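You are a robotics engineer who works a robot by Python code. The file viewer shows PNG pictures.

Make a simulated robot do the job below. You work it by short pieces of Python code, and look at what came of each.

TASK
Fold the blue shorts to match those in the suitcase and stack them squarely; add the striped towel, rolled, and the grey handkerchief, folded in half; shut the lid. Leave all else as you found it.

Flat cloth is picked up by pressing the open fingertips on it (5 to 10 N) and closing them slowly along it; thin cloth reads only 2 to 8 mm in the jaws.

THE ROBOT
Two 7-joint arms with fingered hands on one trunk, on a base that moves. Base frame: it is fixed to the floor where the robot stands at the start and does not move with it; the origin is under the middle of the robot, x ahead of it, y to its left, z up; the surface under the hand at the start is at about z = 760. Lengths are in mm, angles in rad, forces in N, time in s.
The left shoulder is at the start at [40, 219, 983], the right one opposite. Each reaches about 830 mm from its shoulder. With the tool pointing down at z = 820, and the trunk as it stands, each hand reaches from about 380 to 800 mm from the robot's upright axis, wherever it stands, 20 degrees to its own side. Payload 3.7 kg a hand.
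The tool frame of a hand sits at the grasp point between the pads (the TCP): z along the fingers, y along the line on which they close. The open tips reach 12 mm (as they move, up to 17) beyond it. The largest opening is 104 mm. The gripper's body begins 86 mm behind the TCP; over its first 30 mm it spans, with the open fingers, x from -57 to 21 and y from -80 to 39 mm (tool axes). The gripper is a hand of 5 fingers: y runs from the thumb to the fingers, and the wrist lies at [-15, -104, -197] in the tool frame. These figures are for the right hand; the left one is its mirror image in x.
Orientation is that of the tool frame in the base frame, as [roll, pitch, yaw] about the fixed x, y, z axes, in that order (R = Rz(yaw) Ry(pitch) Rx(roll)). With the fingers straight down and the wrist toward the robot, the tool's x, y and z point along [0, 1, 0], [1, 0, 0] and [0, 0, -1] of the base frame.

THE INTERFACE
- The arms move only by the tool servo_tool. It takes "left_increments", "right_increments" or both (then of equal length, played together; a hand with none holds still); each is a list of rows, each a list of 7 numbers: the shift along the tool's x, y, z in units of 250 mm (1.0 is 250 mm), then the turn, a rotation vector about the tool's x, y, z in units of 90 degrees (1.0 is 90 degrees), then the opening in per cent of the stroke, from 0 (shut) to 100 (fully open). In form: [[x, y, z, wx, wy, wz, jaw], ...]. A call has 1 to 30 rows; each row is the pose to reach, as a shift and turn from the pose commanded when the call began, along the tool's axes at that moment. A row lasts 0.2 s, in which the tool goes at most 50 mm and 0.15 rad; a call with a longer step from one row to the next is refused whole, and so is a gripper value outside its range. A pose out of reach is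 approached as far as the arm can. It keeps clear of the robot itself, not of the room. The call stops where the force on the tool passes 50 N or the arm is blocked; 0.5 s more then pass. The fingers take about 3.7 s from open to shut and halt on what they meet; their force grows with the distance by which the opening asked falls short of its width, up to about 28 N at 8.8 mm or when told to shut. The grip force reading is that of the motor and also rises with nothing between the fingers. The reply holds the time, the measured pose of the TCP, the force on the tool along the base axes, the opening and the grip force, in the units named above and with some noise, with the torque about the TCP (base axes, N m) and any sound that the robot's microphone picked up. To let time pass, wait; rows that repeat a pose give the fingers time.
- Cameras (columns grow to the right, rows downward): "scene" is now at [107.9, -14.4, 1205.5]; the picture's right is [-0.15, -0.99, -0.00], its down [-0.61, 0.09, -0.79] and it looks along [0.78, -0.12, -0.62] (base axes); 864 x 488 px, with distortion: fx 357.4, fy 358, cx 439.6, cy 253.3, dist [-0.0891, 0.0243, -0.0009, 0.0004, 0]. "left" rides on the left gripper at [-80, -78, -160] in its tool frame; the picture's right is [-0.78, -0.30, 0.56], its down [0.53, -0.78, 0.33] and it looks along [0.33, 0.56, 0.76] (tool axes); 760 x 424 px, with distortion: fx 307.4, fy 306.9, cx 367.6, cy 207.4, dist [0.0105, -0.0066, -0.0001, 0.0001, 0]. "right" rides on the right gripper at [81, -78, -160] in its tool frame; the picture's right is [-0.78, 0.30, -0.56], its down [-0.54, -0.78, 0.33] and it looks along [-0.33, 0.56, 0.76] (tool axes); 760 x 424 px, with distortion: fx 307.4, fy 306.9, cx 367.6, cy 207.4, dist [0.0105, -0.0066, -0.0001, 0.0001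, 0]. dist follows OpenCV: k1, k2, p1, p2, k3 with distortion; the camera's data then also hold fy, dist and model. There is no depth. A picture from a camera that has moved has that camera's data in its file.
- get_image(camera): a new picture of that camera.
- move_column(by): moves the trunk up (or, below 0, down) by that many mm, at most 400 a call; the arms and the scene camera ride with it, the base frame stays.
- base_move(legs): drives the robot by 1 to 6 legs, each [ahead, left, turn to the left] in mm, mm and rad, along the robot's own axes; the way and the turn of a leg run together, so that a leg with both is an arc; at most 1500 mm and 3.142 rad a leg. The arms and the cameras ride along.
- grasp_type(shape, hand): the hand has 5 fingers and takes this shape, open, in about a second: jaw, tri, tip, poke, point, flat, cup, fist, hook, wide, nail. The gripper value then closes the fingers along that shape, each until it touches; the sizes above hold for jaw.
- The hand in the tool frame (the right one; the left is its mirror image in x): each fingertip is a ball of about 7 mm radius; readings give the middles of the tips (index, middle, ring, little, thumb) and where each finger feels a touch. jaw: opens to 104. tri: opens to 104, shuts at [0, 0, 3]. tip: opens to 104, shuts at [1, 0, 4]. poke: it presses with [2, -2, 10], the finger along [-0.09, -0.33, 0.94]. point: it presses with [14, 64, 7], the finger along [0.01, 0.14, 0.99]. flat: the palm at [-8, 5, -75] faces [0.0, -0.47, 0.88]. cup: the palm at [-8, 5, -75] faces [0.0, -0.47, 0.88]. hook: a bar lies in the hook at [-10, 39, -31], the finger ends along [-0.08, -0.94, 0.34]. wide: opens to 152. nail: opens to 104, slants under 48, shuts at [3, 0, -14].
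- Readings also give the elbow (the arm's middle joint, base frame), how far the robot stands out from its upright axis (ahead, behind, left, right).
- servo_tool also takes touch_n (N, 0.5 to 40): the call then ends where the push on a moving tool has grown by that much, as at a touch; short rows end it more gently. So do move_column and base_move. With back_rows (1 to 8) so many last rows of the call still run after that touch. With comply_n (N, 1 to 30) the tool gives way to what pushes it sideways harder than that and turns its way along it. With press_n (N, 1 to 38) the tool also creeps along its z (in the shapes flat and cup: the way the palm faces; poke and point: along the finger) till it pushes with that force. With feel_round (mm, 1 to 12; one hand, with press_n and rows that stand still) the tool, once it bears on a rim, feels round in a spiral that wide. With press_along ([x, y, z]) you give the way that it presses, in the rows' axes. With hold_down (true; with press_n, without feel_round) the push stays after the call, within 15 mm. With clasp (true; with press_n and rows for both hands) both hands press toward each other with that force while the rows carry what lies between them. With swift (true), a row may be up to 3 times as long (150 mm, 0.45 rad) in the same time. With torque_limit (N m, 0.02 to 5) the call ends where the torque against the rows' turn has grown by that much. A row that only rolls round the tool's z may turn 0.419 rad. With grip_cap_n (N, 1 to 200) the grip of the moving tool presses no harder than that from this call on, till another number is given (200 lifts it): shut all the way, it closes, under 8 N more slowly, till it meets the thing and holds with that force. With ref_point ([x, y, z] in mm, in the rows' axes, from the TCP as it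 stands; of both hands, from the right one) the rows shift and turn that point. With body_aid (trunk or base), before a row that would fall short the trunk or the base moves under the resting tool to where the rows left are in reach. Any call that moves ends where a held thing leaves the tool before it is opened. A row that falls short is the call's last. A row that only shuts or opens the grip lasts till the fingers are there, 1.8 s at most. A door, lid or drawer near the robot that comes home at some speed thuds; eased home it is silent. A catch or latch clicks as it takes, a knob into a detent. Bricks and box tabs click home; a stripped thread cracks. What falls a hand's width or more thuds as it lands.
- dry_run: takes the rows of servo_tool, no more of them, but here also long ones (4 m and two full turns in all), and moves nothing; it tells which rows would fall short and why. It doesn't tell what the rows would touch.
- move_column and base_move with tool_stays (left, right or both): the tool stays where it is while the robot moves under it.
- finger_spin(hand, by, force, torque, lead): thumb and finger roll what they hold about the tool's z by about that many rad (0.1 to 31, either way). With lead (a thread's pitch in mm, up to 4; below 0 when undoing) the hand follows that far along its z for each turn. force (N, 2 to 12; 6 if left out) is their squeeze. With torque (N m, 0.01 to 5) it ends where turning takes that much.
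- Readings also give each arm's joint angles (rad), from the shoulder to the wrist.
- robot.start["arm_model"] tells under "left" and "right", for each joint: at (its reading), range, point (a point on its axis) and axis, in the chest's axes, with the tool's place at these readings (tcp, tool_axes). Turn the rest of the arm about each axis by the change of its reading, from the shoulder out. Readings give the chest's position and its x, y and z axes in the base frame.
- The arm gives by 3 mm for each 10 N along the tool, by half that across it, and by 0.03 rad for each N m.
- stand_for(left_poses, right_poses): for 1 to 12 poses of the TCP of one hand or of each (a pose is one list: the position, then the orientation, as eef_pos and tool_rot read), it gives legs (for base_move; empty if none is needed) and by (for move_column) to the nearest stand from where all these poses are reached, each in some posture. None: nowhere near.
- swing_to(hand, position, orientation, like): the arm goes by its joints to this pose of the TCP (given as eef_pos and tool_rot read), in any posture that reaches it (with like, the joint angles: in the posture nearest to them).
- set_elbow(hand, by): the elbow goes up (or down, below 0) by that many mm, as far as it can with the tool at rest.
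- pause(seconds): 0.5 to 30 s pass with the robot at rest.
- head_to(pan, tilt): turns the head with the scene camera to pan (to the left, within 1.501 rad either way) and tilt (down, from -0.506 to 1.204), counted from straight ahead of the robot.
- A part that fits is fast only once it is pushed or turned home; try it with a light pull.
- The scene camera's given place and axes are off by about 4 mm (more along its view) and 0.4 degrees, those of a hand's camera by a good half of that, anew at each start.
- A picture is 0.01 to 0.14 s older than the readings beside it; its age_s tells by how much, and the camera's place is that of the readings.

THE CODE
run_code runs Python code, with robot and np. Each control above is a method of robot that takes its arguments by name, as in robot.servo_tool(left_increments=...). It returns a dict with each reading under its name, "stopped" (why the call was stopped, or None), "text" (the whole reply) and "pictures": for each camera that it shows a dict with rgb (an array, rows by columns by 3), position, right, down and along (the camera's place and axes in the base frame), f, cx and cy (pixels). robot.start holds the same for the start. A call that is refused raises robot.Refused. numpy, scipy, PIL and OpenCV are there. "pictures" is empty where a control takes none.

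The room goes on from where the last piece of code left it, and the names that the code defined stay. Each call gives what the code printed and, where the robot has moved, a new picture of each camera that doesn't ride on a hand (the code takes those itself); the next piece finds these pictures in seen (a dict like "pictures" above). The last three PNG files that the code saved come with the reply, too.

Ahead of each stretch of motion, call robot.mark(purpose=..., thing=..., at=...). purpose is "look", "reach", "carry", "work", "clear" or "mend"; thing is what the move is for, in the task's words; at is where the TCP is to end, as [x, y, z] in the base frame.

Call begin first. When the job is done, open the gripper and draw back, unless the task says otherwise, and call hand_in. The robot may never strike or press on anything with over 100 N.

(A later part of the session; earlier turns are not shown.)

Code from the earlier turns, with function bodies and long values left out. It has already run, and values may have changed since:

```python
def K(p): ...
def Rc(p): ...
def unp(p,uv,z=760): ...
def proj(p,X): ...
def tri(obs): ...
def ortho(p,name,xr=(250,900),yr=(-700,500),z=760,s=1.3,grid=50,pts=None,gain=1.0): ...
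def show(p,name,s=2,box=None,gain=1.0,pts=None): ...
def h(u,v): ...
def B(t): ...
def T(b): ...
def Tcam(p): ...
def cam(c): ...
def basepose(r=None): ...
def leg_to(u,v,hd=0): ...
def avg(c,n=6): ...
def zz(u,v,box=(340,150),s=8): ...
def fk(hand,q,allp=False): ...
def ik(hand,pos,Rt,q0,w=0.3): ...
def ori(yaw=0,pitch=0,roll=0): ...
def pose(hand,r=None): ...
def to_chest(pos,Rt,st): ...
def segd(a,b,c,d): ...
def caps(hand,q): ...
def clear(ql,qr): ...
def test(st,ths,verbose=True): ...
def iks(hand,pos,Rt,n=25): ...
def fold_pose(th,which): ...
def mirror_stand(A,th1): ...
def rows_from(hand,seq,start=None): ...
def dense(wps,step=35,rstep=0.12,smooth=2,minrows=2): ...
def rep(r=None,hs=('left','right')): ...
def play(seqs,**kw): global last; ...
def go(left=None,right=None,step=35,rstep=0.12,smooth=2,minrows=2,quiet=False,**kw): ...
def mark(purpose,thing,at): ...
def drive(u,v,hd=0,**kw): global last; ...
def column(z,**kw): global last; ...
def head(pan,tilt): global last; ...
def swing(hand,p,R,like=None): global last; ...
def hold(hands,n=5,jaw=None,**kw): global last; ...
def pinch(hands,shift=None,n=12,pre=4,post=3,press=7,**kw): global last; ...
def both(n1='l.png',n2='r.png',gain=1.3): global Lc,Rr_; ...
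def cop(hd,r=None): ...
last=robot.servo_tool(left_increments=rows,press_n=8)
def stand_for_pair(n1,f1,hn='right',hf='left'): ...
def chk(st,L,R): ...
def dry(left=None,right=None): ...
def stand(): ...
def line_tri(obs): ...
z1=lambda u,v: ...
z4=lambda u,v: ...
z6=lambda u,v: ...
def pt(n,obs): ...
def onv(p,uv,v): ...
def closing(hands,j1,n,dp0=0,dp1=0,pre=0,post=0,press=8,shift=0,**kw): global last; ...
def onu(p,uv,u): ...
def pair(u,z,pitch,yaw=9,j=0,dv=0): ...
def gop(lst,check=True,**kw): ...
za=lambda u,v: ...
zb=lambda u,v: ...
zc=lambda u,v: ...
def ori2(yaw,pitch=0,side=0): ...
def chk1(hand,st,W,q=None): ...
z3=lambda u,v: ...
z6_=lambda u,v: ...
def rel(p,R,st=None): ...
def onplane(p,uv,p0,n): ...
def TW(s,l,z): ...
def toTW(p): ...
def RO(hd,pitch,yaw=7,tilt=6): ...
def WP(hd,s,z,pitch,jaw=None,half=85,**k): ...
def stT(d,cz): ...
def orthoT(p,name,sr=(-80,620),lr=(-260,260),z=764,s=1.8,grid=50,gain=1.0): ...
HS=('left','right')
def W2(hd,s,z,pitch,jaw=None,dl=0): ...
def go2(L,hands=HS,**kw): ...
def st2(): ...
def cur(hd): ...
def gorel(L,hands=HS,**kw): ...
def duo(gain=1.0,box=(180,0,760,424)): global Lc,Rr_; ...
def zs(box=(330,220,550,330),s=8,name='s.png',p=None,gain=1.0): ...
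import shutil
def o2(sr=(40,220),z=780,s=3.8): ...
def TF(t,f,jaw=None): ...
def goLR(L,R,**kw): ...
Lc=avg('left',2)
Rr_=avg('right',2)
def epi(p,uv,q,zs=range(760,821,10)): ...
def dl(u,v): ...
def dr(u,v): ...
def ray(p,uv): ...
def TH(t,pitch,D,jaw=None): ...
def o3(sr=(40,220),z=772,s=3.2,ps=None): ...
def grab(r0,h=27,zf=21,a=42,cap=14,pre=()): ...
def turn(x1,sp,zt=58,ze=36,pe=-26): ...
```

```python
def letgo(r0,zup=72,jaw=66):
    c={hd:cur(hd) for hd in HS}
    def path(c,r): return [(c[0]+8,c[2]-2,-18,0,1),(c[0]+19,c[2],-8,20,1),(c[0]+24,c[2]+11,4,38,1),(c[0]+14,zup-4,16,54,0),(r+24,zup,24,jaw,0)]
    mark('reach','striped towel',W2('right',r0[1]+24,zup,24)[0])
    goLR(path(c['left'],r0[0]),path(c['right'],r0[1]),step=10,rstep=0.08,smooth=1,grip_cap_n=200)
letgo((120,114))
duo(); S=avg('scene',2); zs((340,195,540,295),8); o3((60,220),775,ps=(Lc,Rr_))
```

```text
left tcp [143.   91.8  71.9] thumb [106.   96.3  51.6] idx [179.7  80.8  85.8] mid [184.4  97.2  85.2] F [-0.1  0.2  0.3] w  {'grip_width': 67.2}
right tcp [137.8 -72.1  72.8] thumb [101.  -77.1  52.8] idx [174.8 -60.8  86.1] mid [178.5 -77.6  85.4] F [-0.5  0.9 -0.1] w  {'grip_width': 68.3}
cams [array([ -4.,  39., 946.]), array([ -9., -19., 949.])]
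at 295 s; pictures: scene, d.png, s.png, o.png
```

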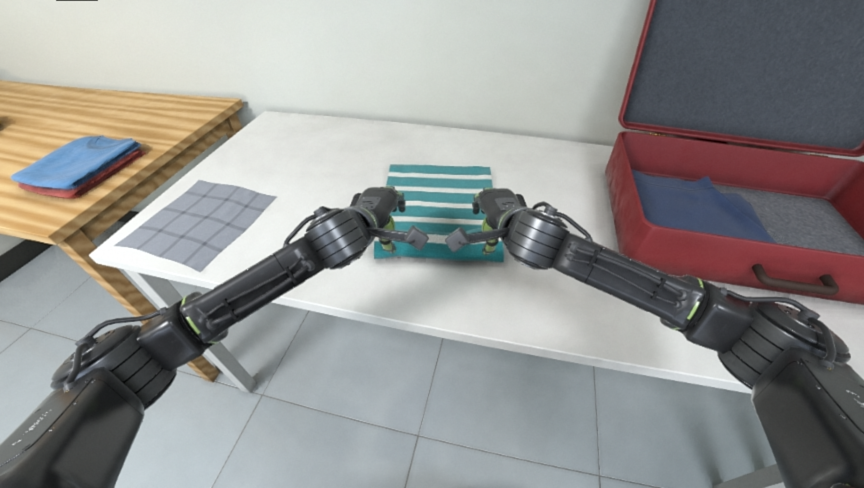

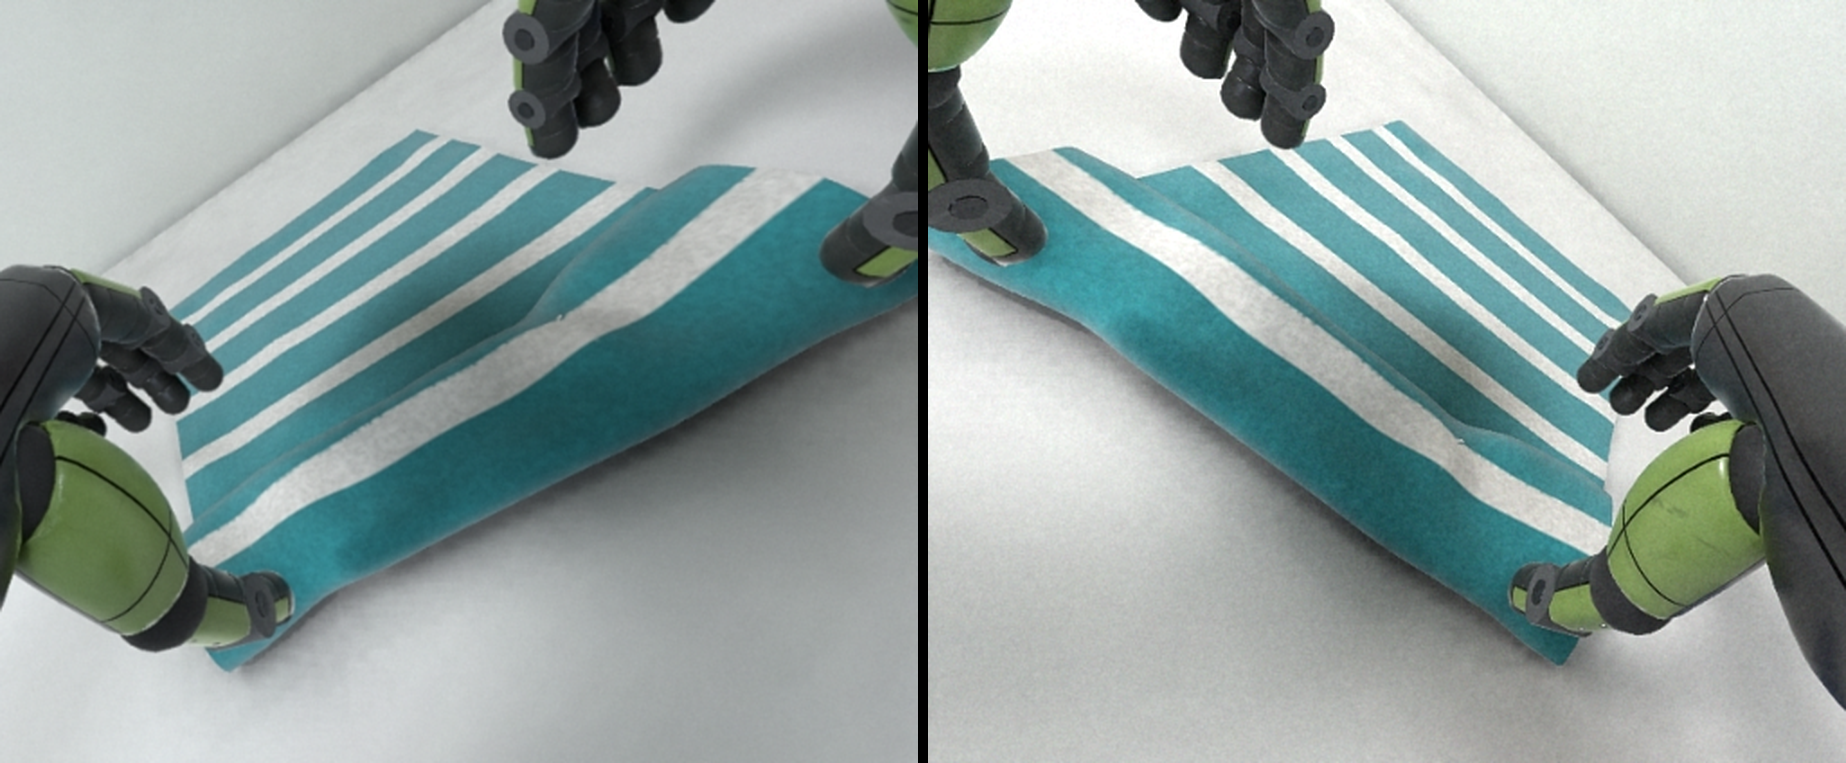

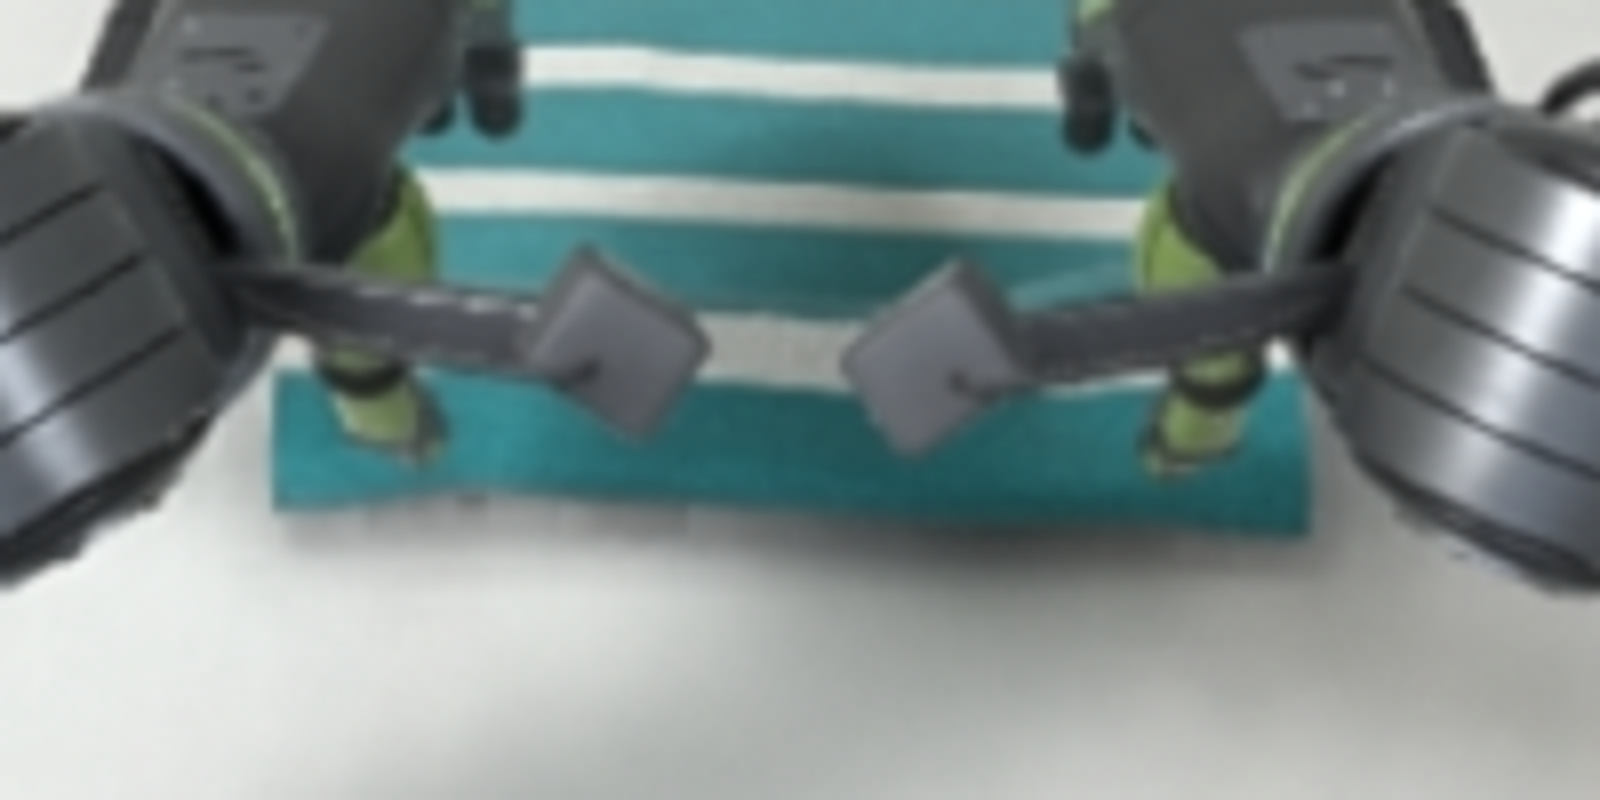

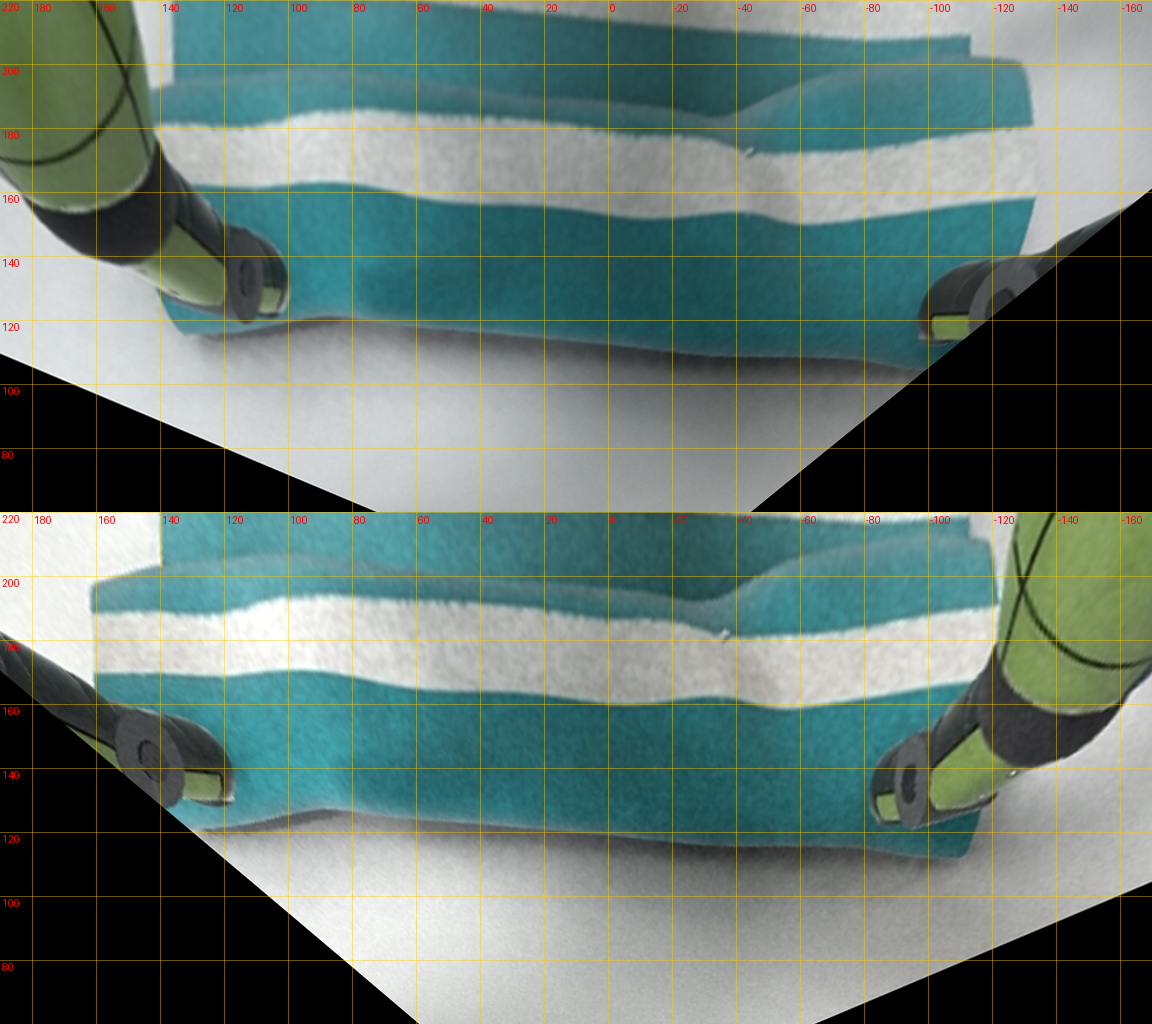

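```python
grab((126,119),h=35,zf=26,a=46,cap=12)
duo(); shutil.copy('d.png','d0.png')
if min(last['left_finger_force'],last['right_finger_force'])>6:
    turn((68,62),(160,160),zt=62,ze=41)
duo(); o3((60,220),775,ps=(Lc,))
```

```text
left tcp [144.8  92.5  33.6] thumb [113.9  98.   11.3] idx [178.   81.2  50.2] mid [180.7  97.9  49.5] F [-0.2  0.   0.1] w  {'grip_width': 61.0}
right tcp [136.3 -71.7  33.9] thumb [105.4 -76.6  11.5] idx [169.1 -60.8  50.7] mid [172.3 -78.1  50.1] F [-0.   0.6  0.5] w  {'grip_width': 61.0, 'touch': [None, None, None, None, [4.4, -42.8, 11.2]]}
left tcp [149.3  91.9  25. ] thumb [137.9  92.2  14. ] idx [158.6  83.9  25.6] mid [161.1 101.1  25.4] F [-0.2 -0.8  2.4] w  {'grip_width': 1.4}
right tcp [142.8 -71.4  23.9] thumb [135.7 -71.6  20.2] idx [156.7 -62.5  29.1] mid [160.1 -79.8  30.1] F [-0.4  0.6  1.4] w  {'grip_width': 19.4}
grip 0.1 12.1
cams [array([ -8.,  37., 883.])]
at 300 s; pictures: scene, d0.png, d.png, o.png
```

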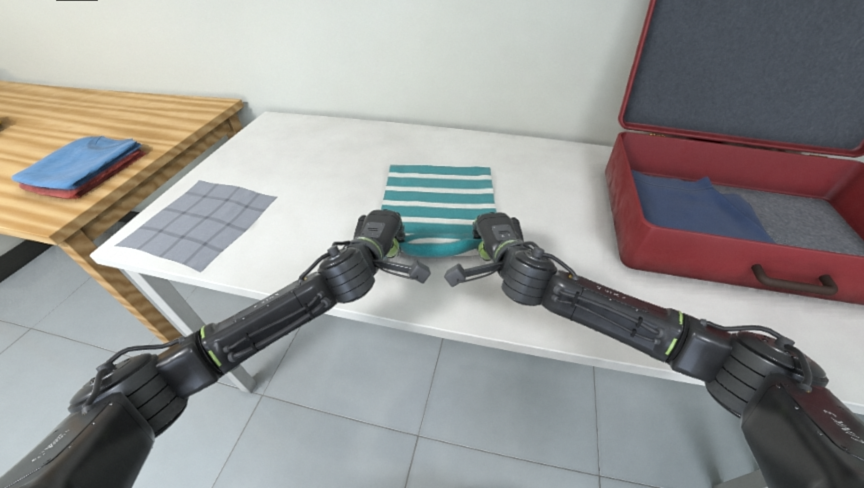

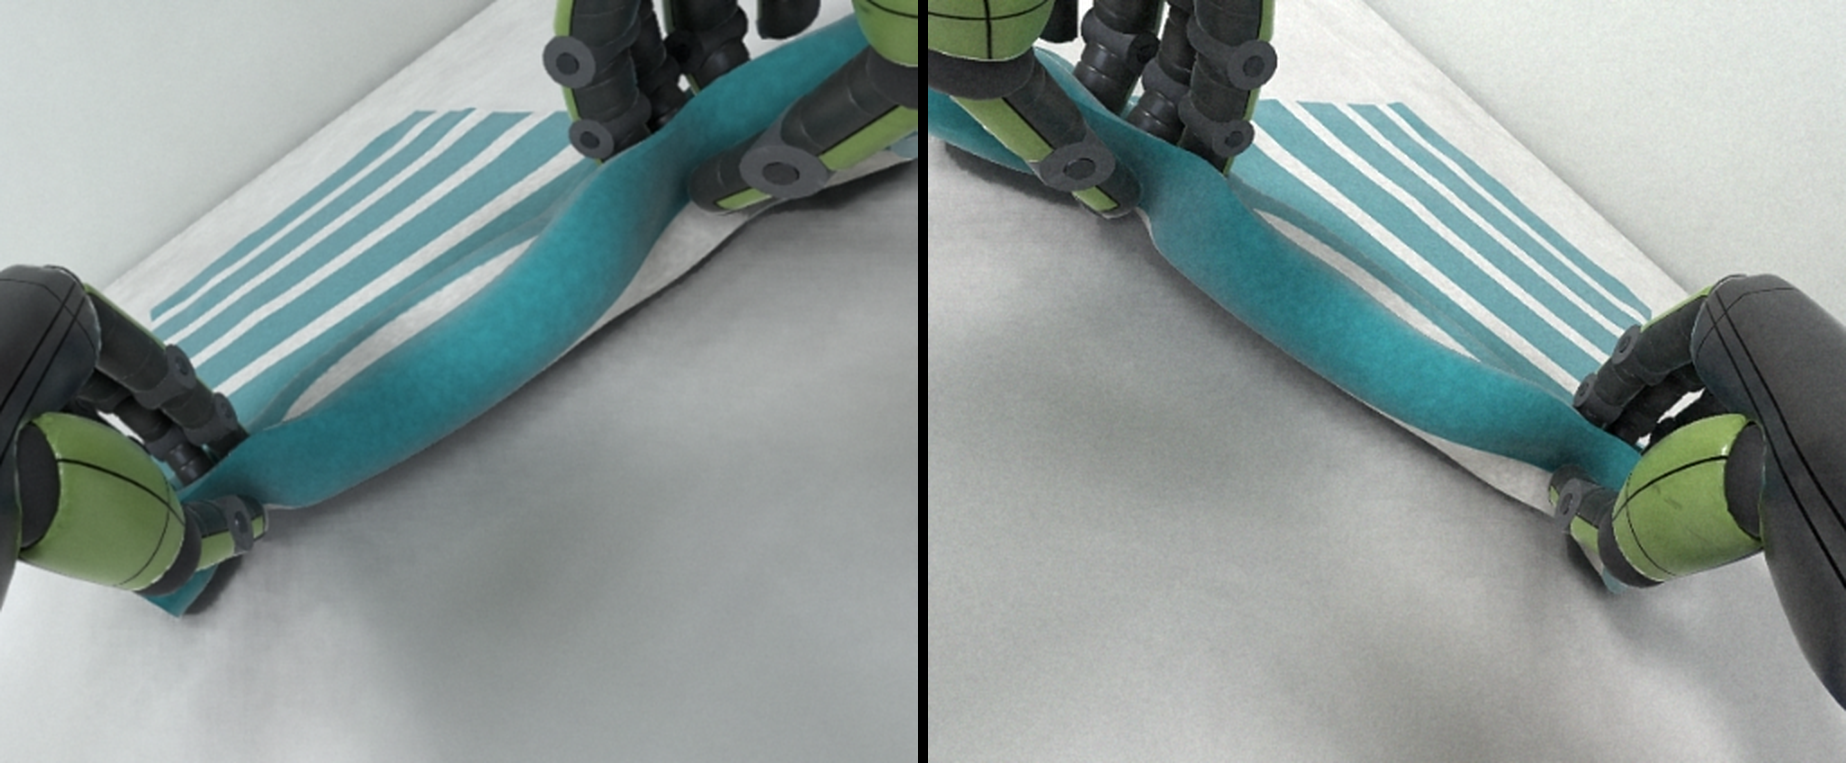

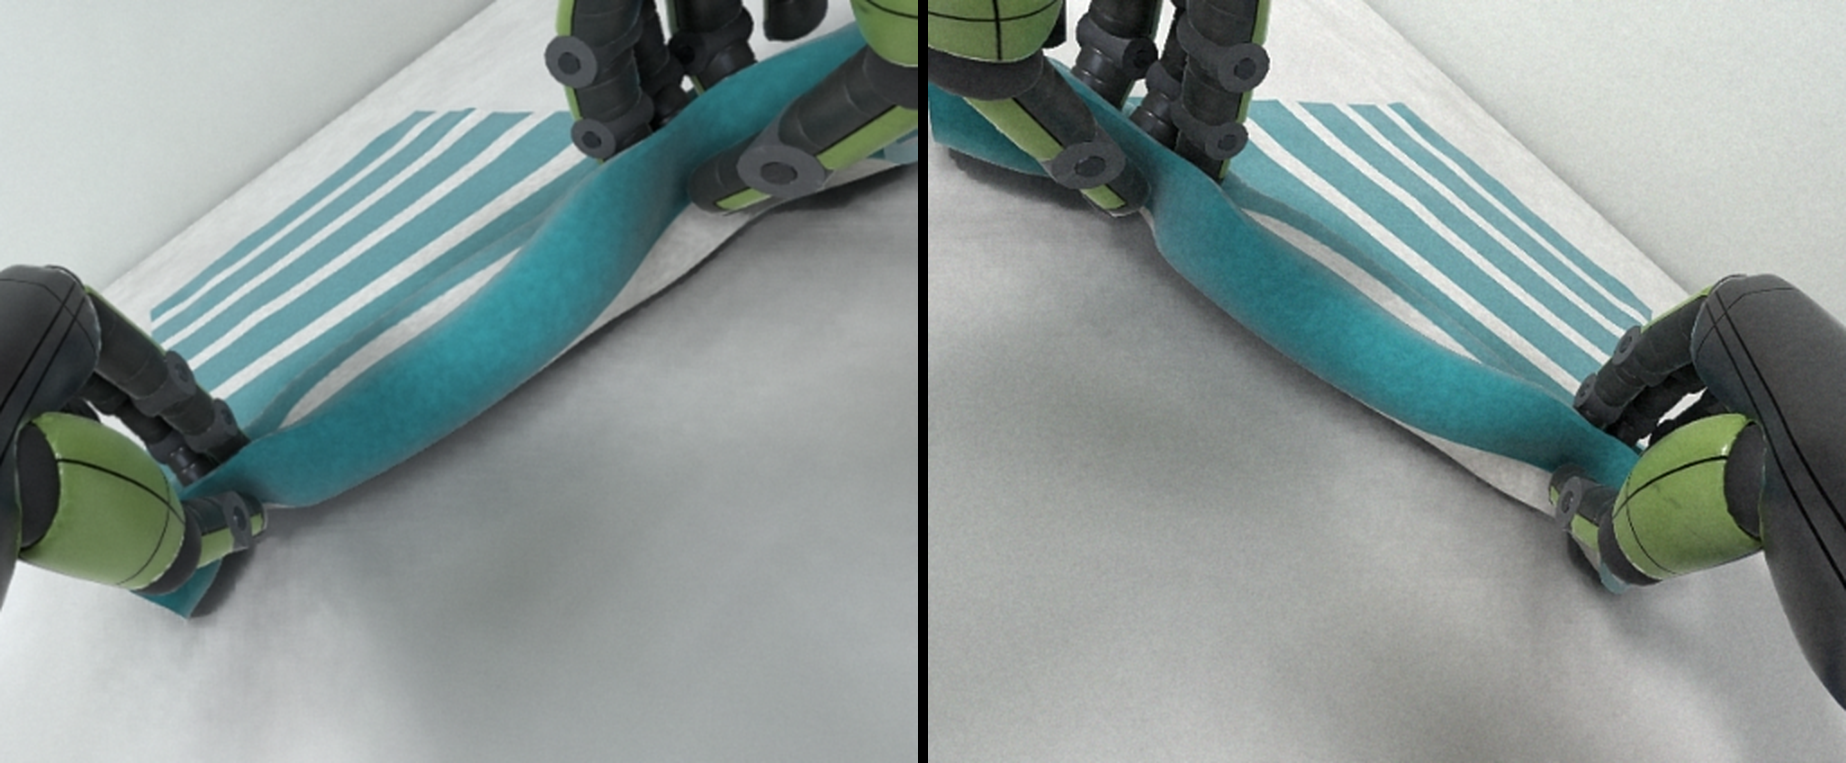

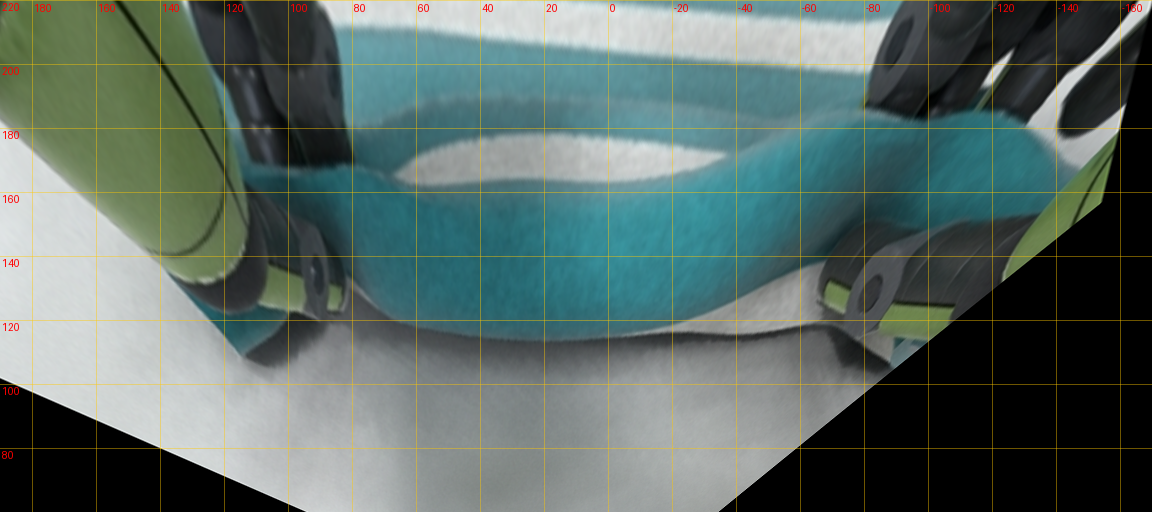

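```python
last=robot.servo_tool(left_increments=[[0,0,0,0,0,0,0.]],grip_cap_n=200); st2(); print(last['left_finger_force'])
turn((68,62),(160,160),zt=62,ze=41)
print(last['left_finger_force'],last['right_finger_force'])
duo(); S=avg('scene',2); zs((340,195,540,295),8); o3((60,220),775,ps=(Lc,))
```

```text
left tcp [149.8  91.4  25.3] thumb [139.9  92.6  15.5] idx [156.4  84.2  24.3] mid [157.7 103.3  23.3] F [-0.7 -1.1  3.3] w  {'grip_width': 0.0}
right tcp [143.  -71.5  24.2] thumb [135.9 -71.7  20.5] idx [155.4 -64.   29.1] mid [159.  -80.4  29.4] F [-0.5  1.3  2. ] w  {'grip_width': 16.2}
28.8
left tcp [160.2  93.8  38.5] thumb [144.7  94.7  40.8] idx [161.2  87.1  33.7] mid [161.6 106.5  32. ] F [0.2 0.2 1. ] w  {'grip_width': 0.0}
right tcp [160.7 -73.4  39.9] thumb [152.7 -72.8  41.4] idx [169.  -66.   33.2] mid [169.8 -81.2  31.3] F [-0.2  0.5  0.7] w  {'grip_width': 9.7}
28.5 12.1
cams [array([154.,  39., 983.])]
at 305 s; pictures: scene, d.png, s.png, o.png
```

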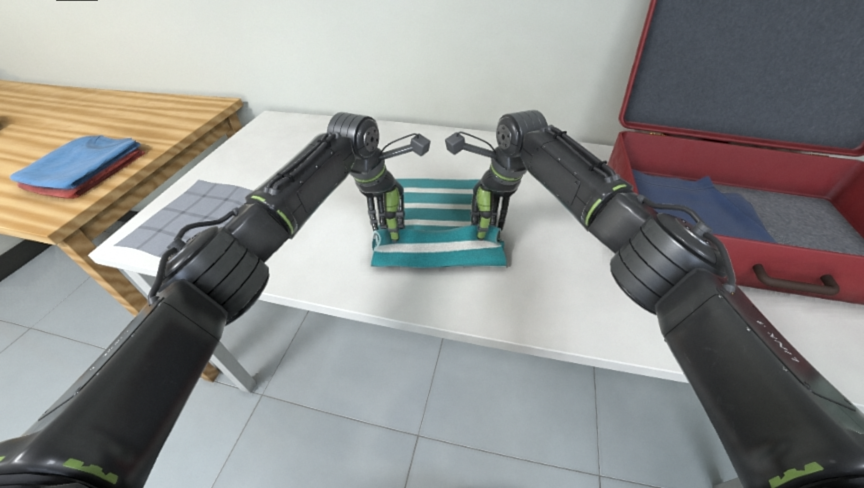

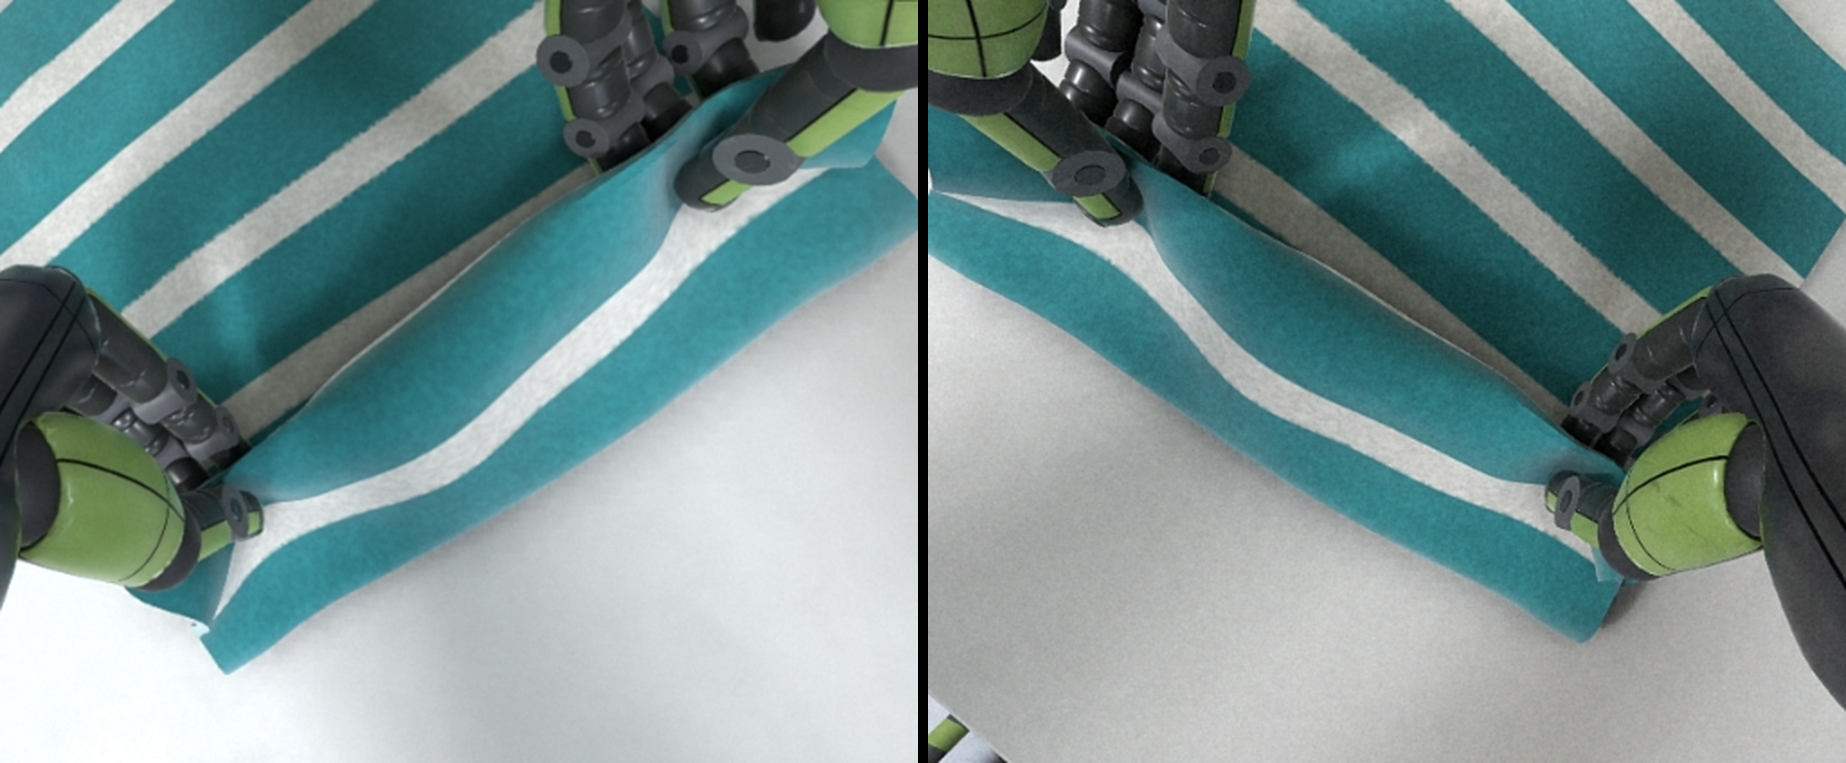

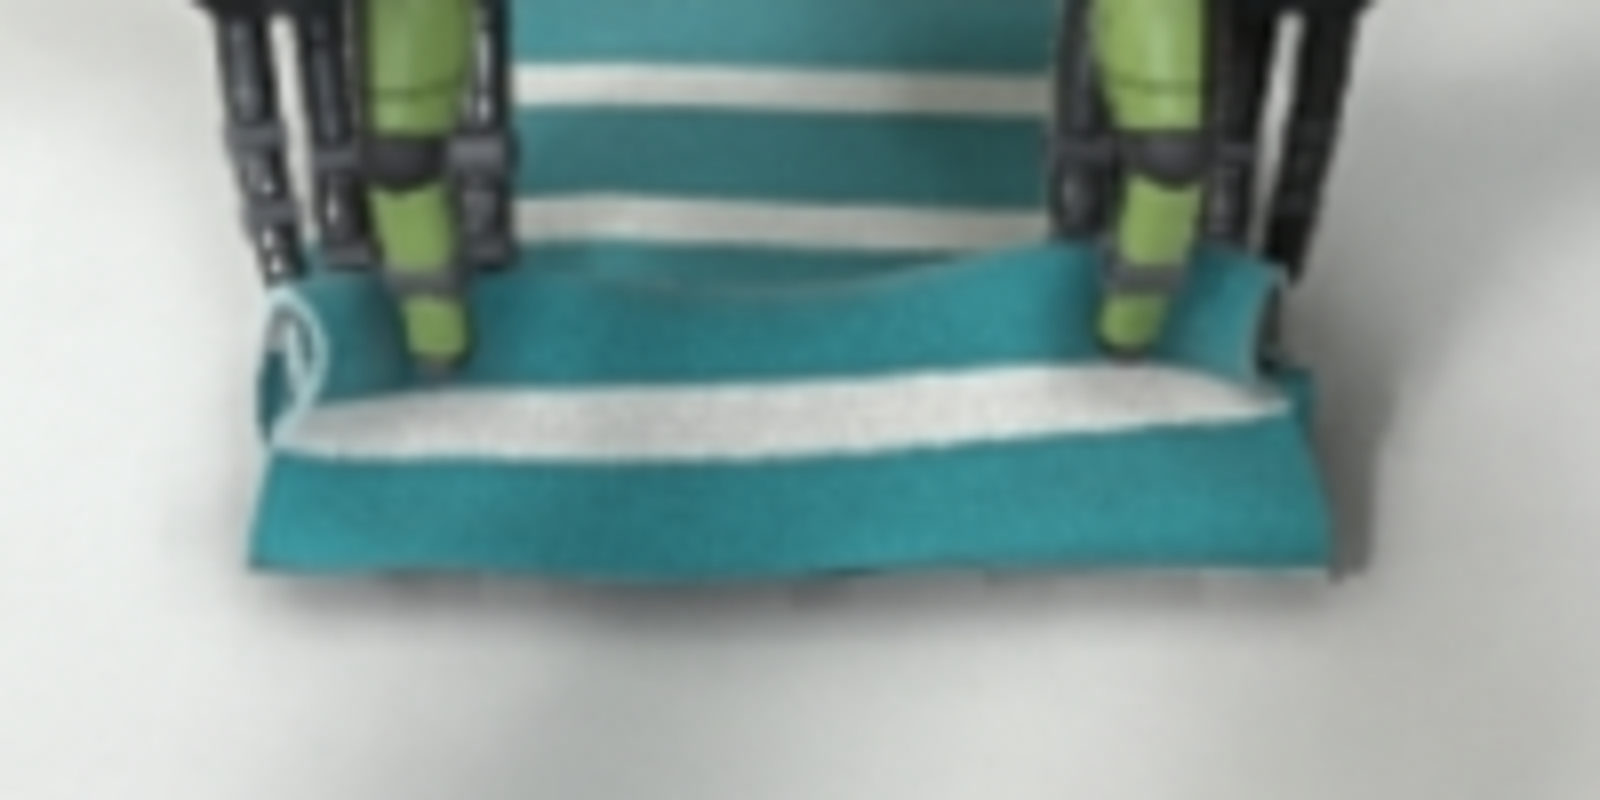

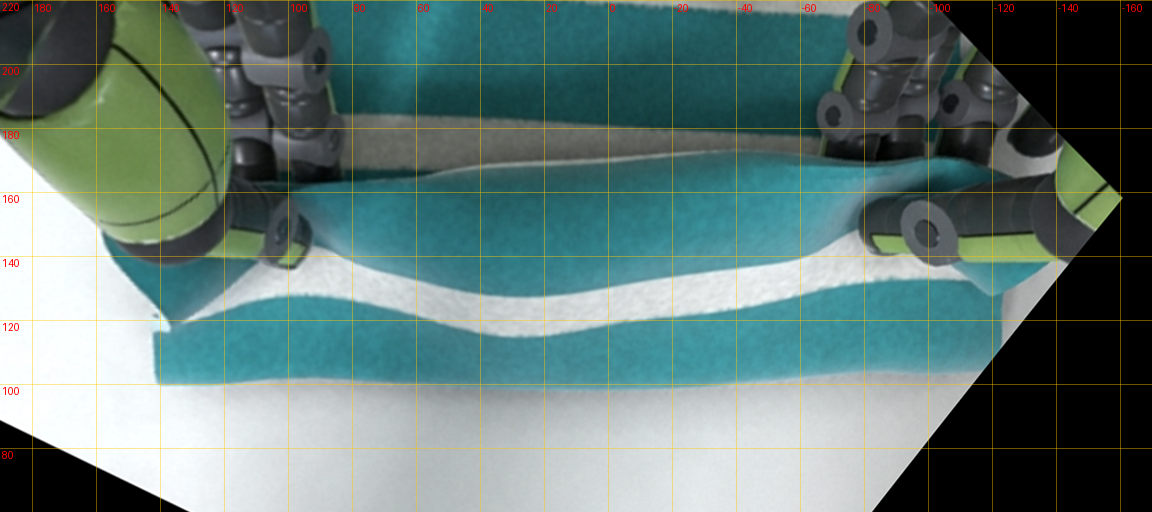

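```python
def letgo(r0,zup=78,jaw=72,fw=0):
    c={hd:cur(hd) for hd in HS}
    def path(c,r): return [(c[0]+fw,c[2]+1,-22,0,1),(c[0]+fw+9,c[2]+1,-12,22,1),(c[0]+fw+14,c[2]+12,2,44,1),(c[0]+fw+6,zup-4,16,60,0),(r+26,zup,24,jaw,0)]
    mark('reach','striped towel',W2('right',r0[1]+26,zup,24)[0])
    goLR(path(c['left'],r0[0]),path(c['right'],r0[1]),step=10,rstep=0.08,smooth=1,grip_cap_n=200)
letgo((106,108),fw=-5)
duo(); S=avg('scene',2); zs((340,175,540,295),7); o3((60,260),775,ps=(Lc,Rr_))
```

```text
left tcp [131.2  91.6  78.8] thumb [92.4 96.3 57.6] idx [171.4  79.5  94. ] mid [173.9  97.7  93.6] F [-0.1  0.2  0.3] w  {'grip_width': 72.6}
right tcp [133.8 -72.2  77.5] thumb [ 93.6 -77.9  55.7] idx [174.4 -60.1  92.3] mid [177.1 -77.9  91.3] F [-0.   0.6 -0.1] w  {'grip_width': 72.1}
cams [array([-15.,  37., 952.]), array([-13., -19., 954.])]
at 309 s; pictures: scene, d.png, s.png, o.png
```

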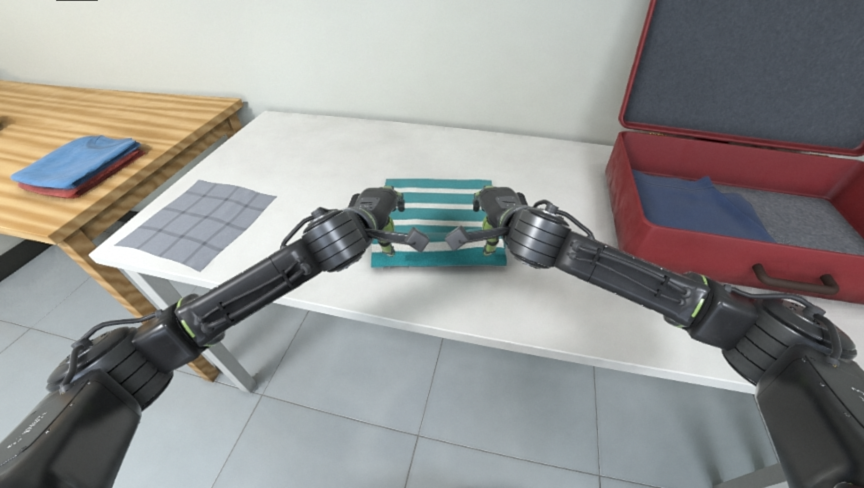

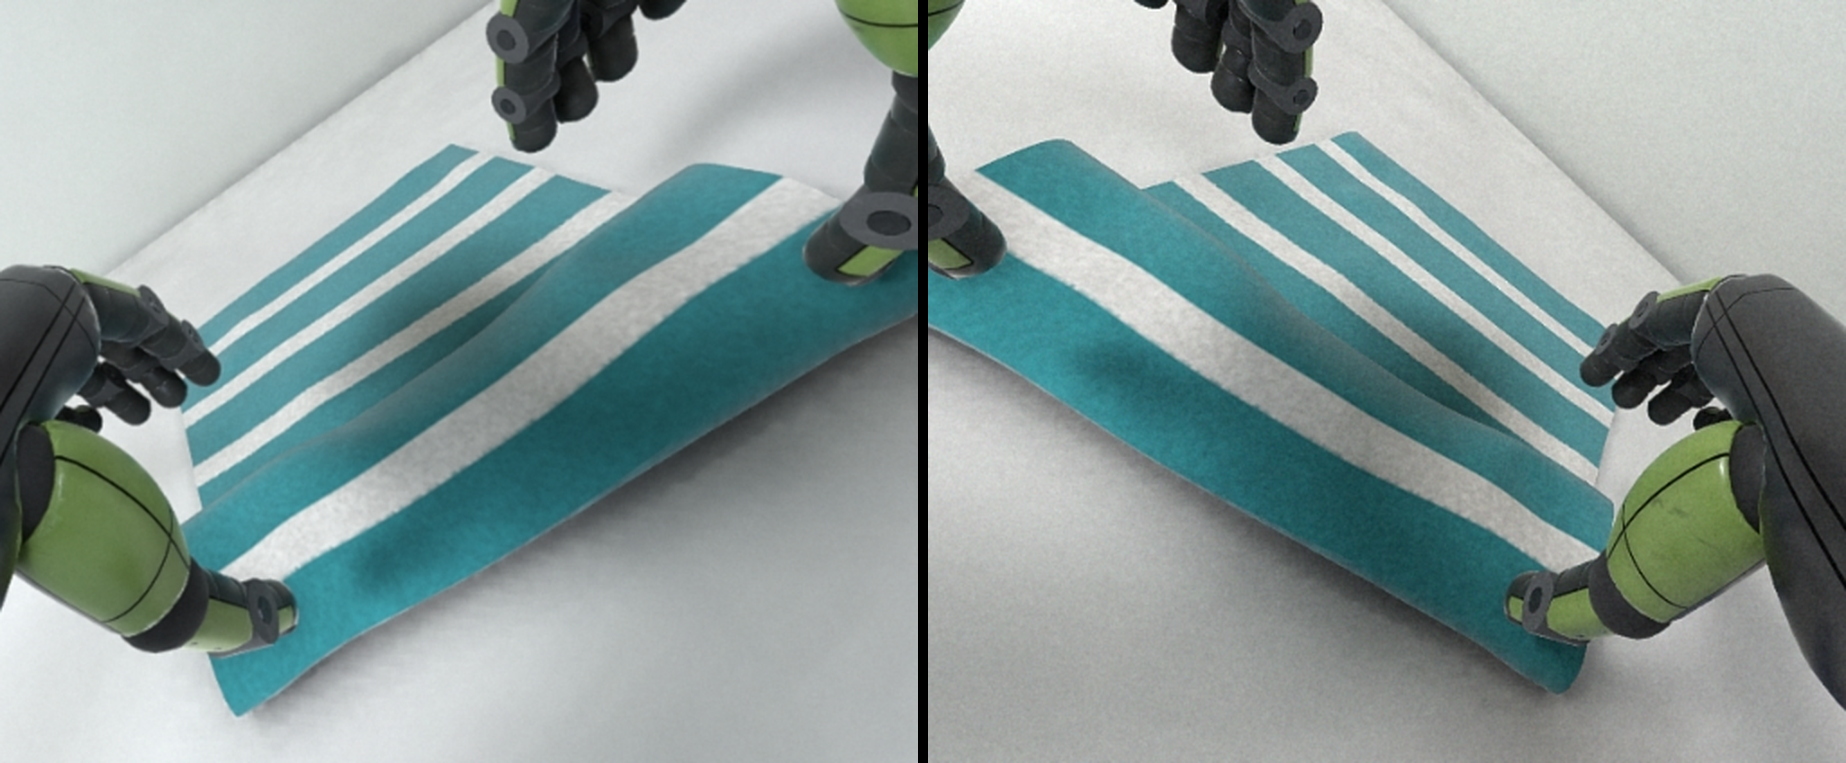

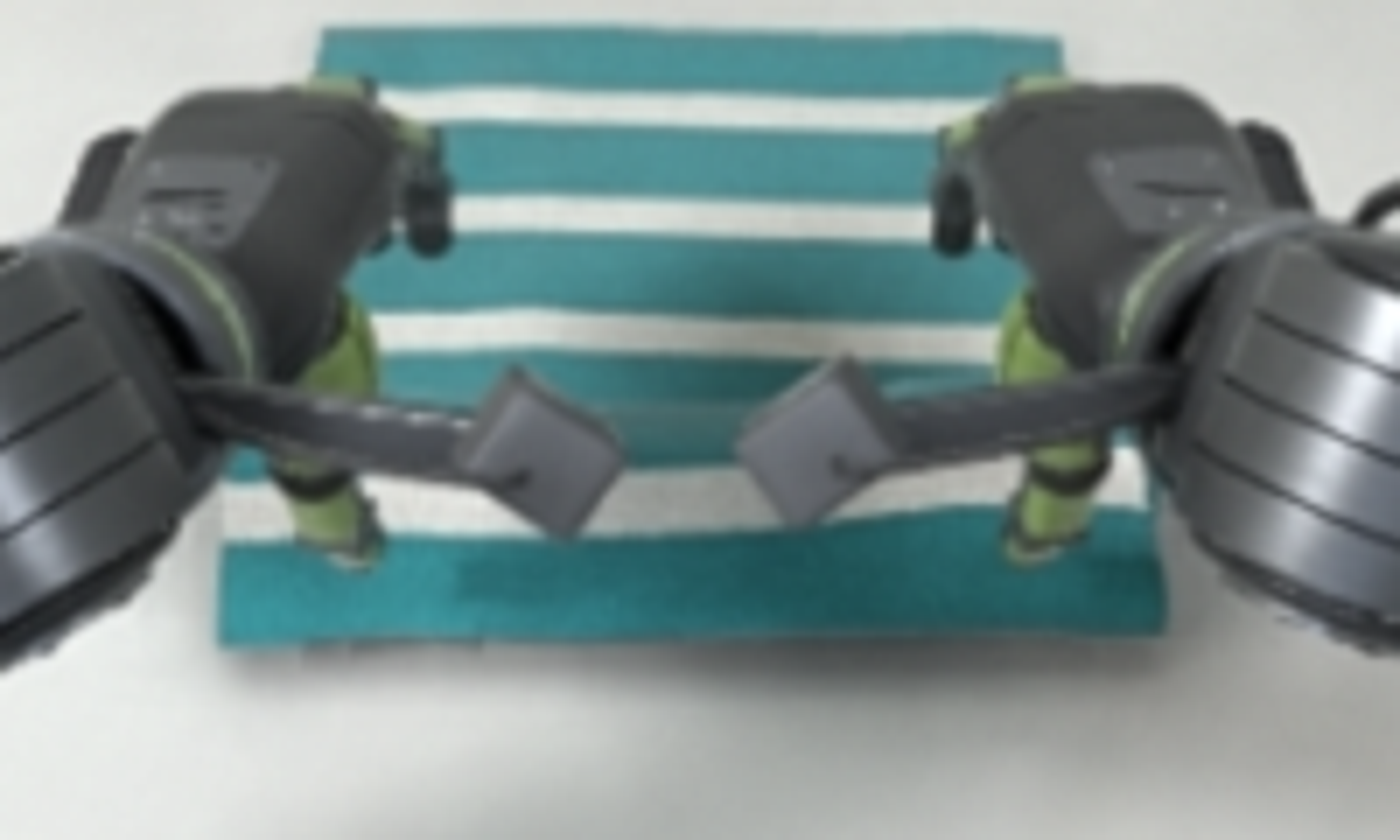

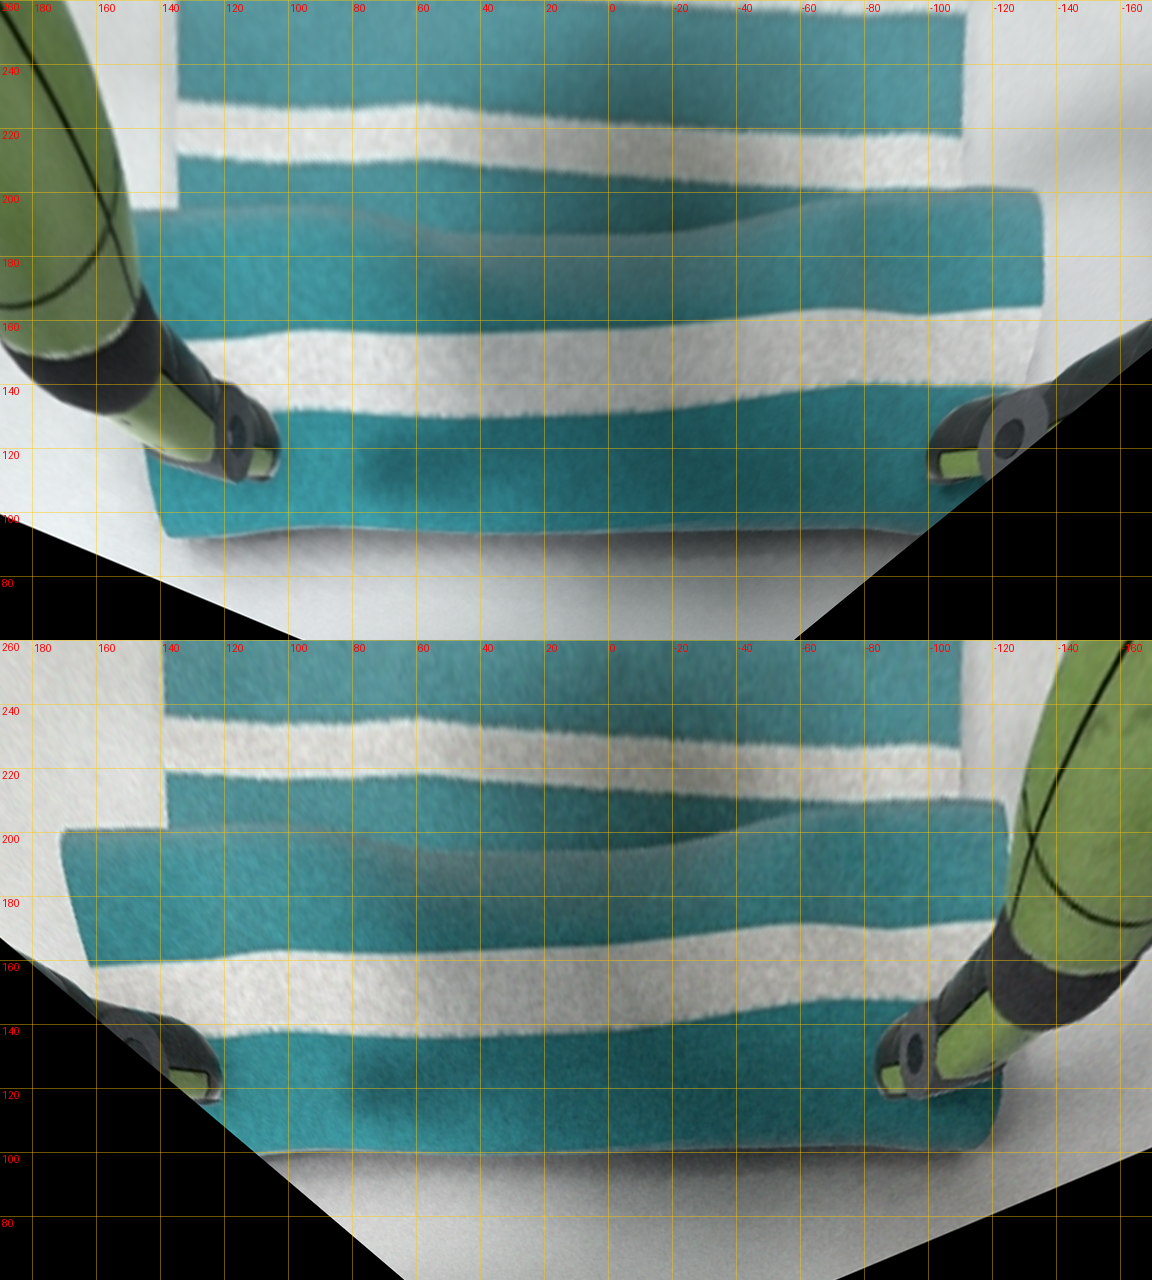

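```python
def grab(r0,h=27,zf=21,a=42,cap=200):
    def path(r): return [TF((r-15,h+4),(r+a+14,h+38)),TF((r-14,11.5),(r+a+8,h+15))]
    mark('reach','striped towel',W2('right',r0[1]+28,24,26)[0])
    goLR(path(r0[0]),path(r0[1]),step=14,rstep=0.1,smooth=1)
    def path(r): return [TF((r-7,11.5),(r+a,max(zf,h-3))),TF((r+11,13),(r+a-8,zf)),TF((r+22,18),(r+a-15,zf-1),0),TF((r+22,18),(r+a-15,zf-1),0)]
    goLR(path(r0[0]),path(r0[1]),step=2.6,rstep=0.06,smooth=1,grip_cap_n=cap)
    print('grip',last['left_finger_force'],last['right_finger_force'])
grab((101,105),h=43,zf=29,a=54,cap=20)
duo(); shutil.copy('d.png','d0.png')
def turn(x1,sp,zt=58,ze=36,pe=-26):
    def path(x,s): return [((x+cur('left')[0])/2,zt-22,22,0,1),(x,zt-10,12,0,2),(x+(s-x)*.35,zt,-12,0,2),(x+(s-x)*.72,zt-7,-28,0,2),(s,ze,pe,0,1)]
    mark('work','striped towel',W2('right',sp[1],ze,pe)[0])
    goLR(path(x1[0],sp[0]),path(x1[1],sp[1]),step=18,rstep=0.1,smooth=2)
```

```text
left tcp [124.   92.   37.8] thumb [88.3 97.1 11.8] idx [161.8  79.5  58. ] mid [164.5  97.7  58. ] F [-0.2  0.3  0.5] w  {'grip_width': 71.6}
right tcp [126.8 -72.1  37.8] thumb [ 89.8 -77.8  10.8] idx [164.9 -59.9  58. ] mid [167.8 -77.8  57.2] F [-0.3  0.5  0. ] w  {'grip_width': 70.5}
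left tcp [129.9  92.   26.3] thumb [124.9  90.6  26.5] idx [142.2  84.   30.3] mid [145.9 101.   31.2] F [-0.4 -0.4  0.9] w  {'grip_width': 19.2}
right tcp [133.9 -72.1  26.7] thumb [128.2 -71.1  25.4] idx [148.7 -64.9  31.1] mid [150.9 -80.8  31.7] F [-0.6  1.5  0. ] w  {'grip_width': 18.9}
grip 20.1 20.0
at 314 s; pictures: scene, d.png, d0.png
```

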